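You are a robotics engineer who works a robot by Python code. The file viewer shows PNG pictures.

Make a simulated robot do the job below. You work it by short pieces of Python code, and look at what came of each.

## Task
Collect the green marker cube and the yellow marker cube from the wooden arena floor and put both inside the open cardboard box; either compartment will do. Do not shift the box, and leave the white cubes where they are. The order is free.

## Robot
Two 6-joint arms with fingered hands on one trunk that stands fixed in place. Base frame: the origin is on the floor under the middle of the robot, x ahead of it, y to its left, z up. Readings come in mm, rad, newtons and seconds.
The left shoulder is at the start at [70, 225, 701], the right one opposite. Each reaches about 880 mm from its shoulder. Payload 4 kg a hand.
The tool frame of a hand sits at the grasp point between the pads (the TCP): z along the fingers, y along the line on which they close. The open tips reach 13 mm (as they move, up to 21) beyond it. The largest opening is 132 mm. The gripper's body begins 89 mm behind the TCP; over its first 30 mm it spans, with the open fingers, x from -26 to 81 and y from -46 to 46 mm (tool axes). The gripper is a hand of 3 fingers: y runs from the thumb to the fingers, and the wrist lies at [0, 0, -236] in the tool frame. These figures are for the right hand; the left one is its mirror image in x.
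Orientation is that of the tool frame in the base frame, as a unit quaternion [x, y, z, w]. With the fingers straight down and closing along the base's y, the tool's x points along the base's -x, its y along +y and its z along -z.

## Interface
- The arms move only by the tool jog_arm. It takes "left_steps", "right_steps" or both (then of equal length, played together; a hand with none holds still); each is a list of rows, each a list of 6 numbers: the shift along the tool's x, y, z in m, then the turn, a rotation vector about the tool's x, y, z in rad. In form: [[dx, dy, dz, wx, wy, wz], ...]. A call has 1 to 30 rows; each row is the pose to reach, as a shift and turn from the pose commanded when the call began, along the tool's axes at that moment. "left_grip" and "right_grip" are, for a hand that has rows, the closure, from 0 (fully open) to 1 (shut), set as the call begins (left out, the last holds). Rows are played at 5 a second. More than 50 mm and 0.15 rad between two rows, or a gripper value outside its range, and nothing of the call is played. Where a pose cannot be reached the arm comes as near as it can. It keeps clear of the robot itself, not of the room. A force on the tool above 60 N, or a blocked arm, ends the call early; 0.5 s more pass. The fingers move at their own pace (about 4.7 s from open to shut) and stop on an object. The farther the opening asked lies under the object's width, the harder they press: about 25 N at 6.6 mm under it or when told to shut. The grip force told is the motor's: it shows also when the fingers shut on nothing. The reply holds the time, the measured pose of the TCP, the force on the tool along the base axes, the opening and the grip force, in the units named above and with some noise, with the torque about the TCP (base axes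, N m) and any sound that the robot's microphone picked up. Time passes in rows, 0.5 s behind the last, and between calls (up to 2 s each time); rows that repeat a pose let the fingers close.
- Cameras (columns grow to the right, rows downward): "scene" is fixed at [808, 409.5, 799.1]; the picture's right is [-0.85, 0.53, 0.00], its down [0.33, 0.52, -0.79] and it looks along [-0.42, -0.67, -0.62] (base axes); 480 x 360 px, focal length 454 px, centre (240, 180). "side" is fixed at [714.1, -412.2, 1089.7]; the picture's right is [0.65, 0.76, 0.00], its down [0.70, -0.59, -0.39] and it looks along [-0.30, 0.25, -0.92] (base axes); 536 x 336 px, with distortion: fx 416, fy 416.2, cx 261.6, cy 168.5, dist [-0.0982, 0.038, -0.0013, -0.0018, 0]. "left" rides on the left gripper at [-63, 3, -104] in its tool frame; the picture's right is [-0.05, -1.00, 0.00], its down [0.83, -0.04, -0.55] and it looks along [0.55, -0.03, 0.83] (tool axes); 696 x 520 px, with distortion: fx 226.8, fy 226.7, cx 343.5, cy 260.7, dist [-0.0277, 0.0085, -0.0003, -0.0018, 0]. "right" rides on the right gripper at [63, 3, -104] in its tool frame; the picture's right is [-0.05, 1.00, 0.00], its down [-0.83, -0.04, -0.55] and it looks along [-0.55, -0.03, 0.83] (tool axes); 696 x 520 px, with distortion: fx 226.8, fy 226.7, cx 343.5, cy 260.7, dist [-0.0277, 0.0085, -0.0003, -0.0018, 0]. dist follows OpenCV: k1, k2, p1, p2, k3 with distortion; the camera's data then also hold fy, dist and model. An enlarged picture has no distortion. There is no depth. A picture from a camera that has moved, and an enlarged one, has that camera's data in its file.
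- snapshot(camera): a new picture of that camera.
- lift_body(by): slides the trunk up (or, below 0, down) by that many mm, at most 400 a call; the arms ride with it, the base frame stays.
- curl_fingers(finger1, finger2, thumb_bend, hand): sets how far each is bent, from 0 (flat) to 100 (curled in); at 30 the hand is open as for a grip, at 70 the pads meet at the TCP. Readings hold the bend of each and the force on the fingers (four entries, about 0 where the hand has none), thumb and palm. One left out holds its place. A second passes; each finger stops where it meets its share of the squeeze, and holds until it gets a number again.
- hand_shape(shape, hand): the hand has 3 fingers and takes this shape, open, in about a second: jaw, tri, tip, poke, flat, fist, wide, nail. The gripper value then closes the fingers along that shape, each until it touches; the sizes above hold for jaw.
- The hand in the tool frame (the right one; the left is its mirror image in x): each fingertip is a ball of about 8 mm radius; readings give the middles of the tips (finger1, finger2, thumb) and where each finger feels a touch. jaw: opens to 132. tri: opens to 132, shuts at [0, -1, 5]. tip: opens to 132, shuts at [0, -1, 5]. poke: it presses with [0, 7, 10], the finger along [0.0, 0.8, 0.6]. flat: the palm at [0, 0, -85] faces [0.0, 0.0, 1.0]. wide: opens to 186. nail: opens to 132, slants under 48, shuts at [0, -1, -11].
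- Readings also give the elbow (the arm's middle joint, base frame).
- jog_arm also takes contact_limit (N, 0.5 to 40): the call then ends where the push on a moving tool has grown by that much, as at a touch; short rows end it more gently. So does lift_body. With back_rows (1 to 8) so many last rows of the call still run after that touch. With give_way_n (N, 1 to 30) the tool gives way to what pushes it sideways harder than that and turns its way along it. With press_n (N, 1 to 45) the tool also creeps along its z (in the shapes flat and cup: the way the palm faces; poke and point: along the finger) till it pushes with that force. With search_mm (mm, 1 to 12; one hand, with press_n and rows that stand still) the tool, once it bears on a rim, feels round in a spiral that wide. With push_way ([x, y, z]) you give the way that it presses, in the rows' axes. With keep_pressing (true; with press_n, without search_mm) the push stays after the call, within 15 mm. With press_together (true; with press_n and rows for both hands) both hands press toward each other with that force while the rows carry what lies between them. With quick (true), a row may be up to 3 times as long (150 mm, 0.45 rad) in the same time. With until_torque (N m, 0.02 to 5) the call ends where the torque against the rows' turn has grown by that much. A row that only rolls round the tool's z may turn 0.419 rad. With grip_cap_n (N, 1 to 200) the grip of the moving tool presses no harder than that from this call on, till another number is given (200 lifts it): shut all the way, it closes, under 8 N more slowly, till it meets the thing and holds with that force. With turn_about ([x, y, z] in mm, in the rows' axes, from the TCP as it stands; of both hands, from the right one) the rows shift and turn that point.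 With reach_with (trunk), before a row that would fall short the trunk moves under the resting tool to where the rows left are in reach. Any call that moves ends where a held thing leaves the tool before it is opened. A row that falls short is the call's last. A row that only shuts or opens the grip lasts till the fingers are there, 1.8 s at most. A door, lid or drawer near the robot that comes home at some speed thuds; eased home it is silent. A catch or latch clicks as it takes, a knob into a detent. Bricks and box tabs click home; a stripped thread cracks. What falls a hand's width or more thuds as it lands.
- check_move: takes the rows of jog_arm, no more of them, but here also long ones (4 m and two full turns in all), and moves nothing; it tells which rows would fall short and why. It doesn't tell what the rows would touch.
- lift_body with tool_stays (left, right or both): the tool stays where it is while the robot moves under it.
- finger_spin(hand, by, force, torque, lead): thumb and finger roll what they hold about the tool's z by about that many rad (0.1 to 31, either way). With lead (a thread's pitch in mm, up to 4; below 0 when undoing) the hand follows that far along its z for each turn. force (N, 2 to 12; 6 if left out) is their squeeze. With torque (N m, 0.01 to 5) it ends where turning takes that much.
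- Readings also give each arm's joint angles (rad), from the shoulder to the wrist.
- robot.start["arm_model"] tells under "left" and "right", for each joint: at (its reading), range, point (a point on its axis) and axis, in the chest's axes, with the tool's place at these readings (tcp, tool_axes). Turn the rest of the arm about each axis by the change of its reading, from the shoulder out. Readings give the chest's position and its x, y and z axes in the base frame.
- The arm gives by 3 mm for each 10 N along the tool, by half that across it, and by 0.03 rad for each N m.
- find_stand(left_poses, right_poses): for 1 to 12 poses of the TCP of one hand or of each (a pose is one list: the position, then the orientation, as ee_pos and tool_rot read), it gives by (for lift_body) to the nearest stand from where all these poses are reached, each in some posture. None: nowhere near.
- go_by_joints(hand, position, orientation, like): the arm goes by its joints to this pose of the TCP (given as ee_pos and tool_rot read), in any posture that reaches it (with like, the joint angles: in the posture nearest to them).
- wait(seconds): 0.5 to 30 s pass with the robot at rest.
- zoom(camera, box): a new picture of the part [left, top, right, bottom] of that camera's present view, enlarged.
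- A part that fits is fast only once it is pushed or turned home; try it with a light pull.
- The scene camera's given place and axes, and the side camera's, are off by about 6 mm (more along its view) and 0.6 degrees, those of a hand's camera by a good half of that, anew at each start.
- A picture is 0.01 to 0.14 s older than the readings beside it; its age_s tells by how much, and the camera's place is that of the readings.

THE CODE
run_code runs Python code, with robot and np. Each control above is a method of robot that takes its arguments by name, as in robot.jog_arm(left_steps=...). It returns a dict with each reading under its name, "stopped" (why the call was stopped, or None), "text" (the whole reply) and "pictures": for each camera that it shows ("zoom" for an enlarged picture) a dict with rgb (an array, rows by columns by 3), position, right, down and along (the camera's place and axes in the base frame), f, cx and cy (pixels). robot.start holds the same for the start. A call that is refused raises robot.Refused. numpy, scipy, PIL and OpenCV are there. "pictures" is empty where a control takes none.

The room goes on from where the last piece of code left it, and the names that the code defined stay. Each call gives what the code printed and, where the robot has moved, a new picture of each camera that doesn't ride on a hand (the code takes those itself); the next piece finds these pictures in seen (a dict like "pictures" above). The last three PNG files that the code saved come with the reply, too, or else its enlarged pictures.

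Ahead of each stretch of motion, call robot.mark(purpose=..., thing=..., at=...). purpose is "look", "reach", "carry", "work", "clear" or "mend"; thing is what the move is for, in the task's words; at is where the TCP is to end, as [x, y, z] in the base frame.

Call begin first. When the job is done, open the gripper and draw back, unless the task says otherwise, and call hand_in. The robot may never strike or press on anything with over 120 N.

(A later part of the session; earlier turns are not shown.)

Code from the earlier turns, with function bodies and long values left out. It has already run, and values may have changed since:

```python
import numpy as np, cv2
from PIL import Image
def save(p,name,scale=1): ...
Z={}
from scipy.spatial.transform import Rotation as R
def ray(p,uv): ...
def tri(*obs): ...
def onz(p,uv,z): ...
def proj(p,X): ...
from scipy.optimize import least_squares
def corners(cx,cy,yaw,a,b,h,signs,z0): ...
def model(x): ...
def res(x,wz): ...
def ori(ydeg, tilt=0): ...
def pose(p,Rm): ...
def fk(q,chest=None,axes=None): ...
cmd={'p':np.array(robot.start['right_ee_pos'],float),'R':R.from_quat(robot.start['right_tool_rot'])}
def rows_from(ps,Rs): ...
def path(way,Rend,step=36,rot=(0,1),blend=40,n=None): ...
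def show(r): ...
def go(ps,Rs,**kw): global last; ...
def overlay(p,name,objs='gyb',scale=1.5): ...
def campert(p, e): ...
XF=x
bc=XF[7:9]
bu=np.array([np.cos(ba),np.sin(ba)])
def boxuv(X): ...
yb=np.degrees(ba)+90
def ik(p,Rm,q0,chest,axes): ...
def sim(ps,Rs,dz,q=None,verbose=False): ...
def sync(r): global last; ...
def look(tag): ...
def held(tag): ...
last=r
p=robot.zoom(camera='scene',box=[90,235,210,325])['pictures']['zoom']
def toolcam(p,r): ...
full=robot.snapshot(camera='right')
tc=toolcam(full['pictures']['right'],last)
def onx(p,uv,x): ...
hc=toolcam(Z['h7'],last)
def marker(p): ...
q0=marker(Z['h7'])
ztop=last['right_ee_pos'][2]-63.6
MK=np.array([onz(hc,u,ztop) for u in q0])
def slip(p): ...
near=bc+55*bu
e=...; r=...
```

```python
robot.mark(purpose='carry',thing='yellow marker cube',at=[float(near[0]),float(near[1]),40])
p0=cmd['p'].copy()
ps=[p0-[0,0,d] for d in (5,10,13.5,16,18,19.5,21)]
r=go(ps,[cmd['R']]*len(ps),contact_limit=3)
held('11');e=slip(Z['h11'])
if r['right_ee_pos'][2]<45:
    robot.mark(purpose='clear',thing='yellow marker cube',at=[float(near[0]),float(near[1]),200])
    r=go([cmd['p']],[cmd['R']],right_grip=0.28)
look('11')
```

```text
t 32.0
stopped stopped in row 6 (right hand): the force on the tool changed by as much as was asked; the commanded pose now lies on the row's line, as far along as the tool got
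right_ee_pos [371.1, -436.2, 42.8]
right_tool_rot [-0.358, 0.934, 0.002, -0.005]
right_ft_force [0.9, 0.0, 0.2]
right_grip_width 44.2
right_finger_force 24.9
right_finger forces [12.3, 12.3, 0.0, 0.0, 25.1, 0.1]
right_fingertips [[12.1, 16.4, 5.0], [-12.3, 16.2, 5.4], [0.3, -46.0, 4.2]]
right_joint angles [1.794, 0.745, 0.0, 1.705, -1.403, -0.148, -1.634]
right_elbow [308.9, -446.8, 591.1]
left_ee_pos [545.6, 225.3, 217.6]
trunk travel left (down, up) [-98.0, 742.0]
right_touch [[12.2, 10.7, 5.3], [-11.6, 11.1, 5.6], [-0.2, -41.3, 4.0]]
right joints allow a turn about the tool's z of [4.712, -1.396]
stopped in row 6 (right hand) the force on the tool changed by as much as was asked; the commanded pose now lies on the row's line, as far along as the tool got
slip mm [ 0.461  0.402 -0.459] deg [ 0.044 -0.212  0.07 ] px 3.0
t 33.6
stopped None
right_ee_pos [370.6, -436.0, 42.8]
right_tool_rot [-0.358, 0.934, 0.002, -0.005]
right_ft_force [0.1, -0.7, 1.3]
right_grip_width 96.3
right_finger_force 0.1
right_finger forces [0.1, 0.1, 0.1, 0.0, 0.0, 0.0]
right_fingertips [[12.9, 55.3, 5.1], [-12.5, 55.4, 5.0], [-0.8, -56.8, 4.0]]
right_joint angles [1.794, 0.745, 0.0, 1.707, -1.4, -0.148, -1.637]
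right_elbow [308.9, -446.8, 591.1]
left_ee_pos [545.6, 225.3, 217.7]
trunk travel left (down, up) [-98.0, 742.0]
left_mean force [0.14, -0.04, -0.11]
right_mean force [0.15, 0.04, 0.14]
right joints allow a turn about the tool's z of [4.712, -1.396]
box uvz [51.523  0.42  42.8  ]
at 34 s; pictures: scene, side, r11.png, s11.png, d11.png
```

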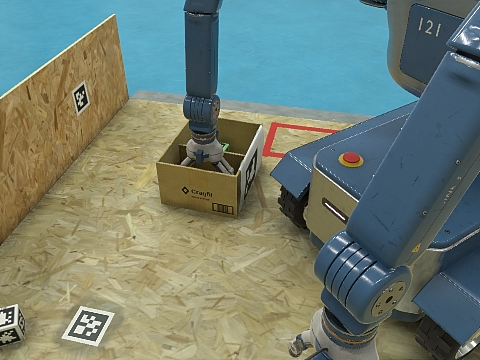

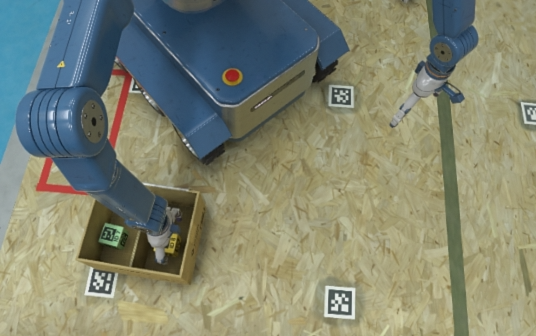

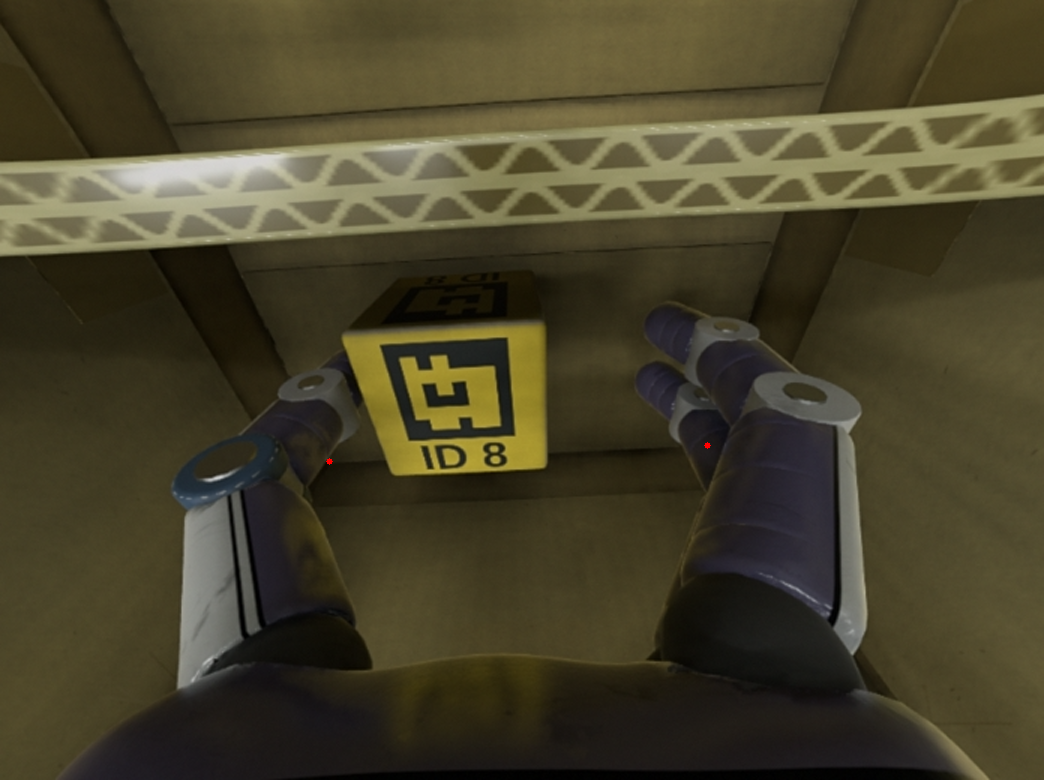

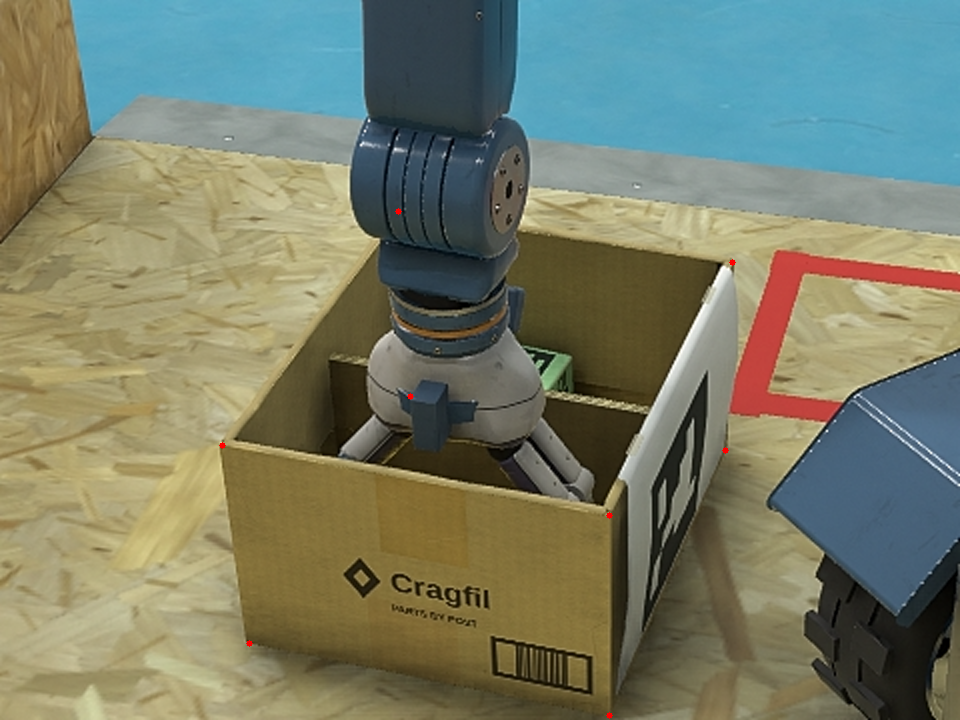

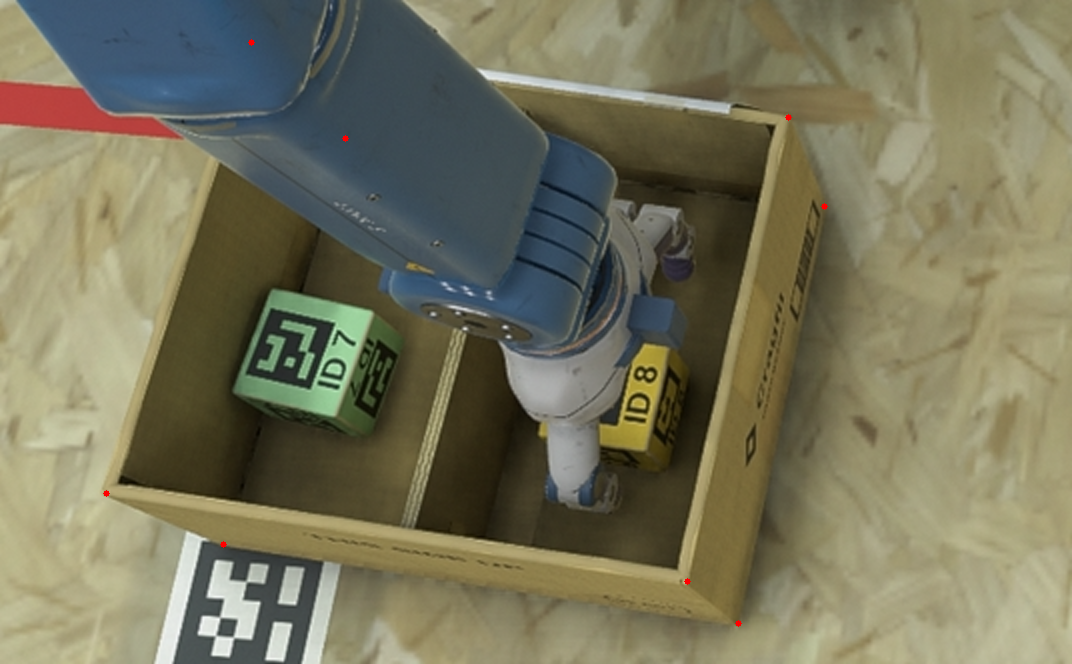

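```python
robot.mark(purpose='clear',thing='yellow marker cube',at=[371,-436,263])
r=robot.lift_body(by=220);sync(r);show(r)
look('12')
a=robot.start['pictures']['scene']['rgb'];b=robot.snapshot(camera='scene')['pictures']['scene']['rgb']
Image.fromarray(np.hstack([a,b])).resize((1440,540),Image.LANCZOS).save('s12.png')
```

```text
t 36.9
stopped None
right_ee_pos [370.7, -435.2, 261.6]
right_tool_rot [-0.357, 0.934, 0.006, -0.007]
right_ft_force [0.5, -0.3, 0.8]
right_grip_width 96.3
right_finger_force 0.0
right_finger forces [0.0, 0.0, 0.0, 0.1, 0.0, 0.0]
right_fingertips [[12.9, 55.3, 5.1], [-12.5, 55.4, 5.0], [-0.8, -56.8, 4.0]]
right_joint angles [1.792, 0.754, 0.0, 1.712, -1.41, -0.148, -1.634]
right_elbow [303.6, -446.1, 809.7]
left_ee_pos [545.3, 226.6, 437.2]
trunk travel left (down, up) [-318.0, 522.0]
box uvz [ 52.13    0.951 261.6  ]
at 37 s; pictures: scene, side, r12.png, d12.png, s12.png
```

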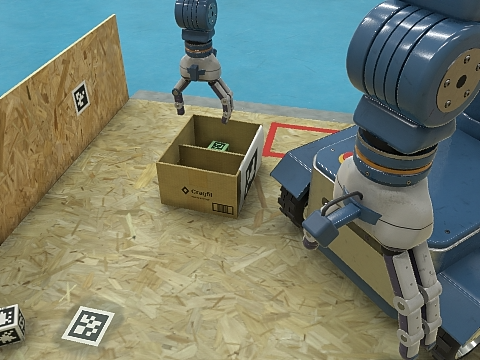

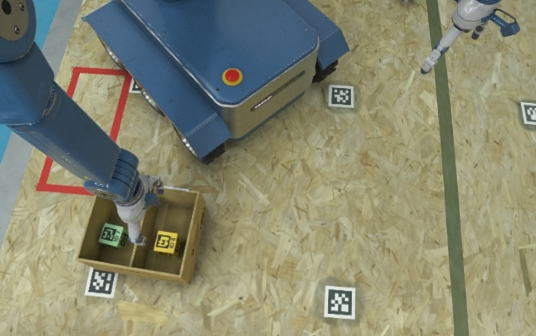

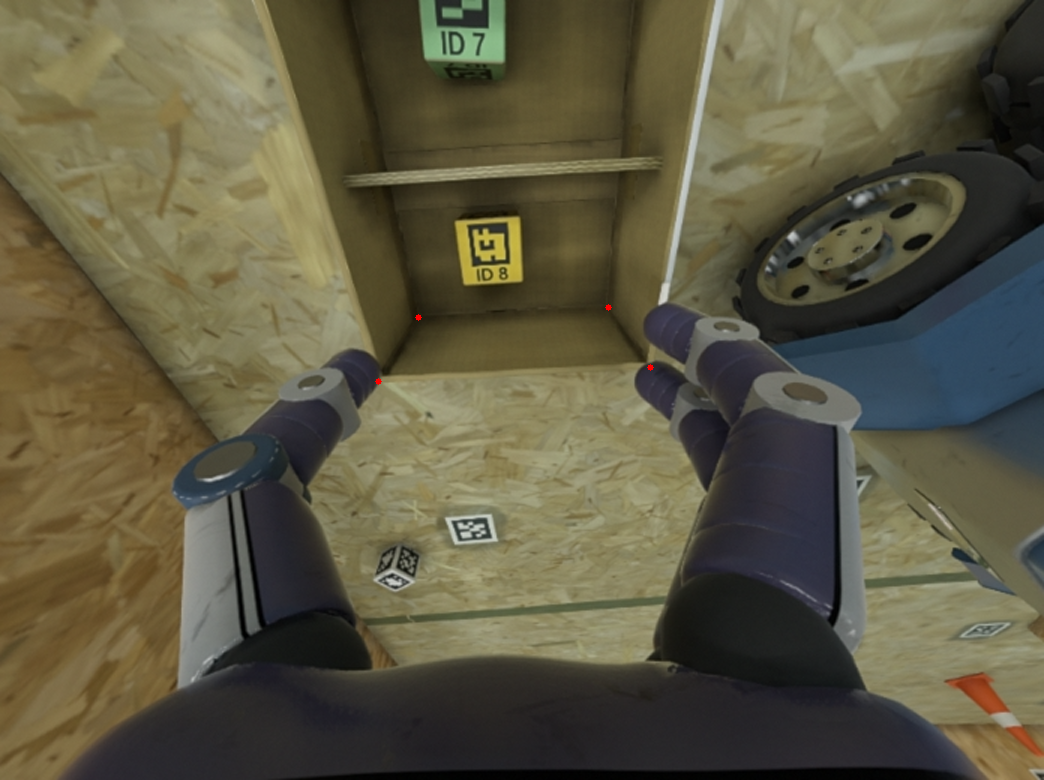

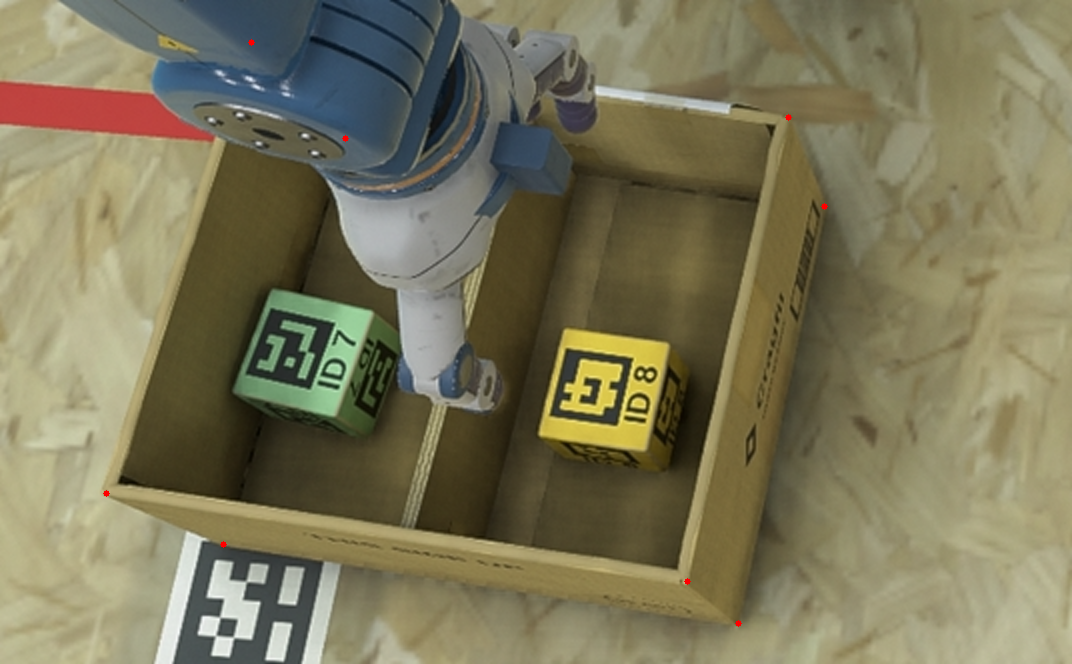

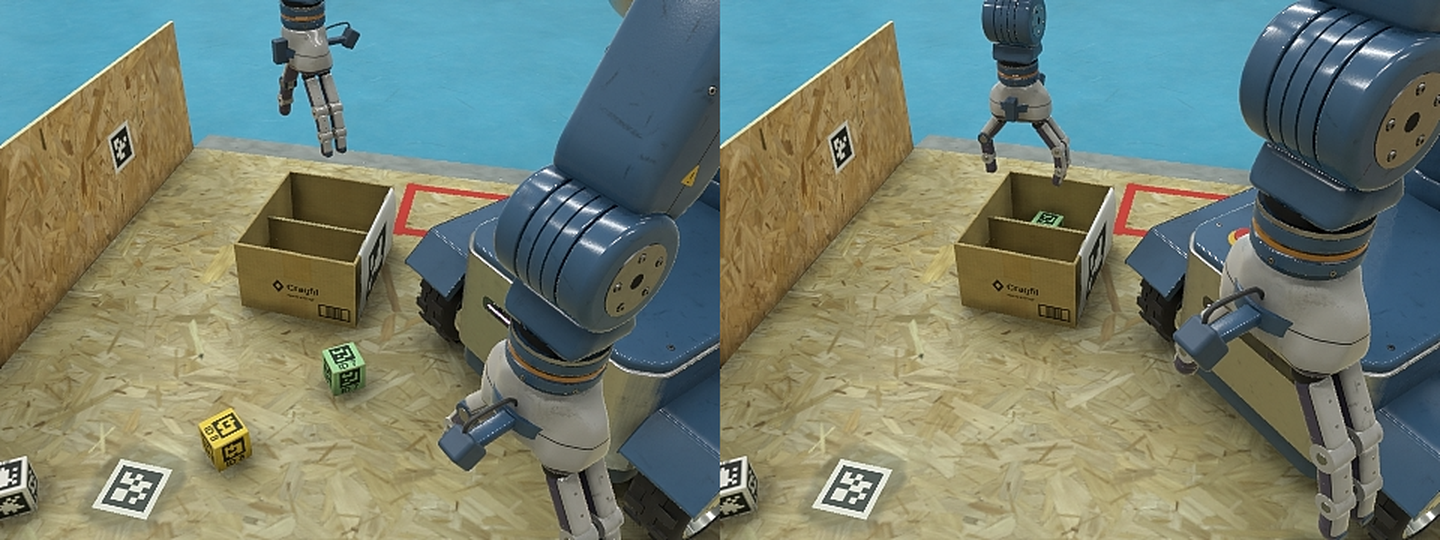

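Request:
hand_in()

```text
Handed in.
```

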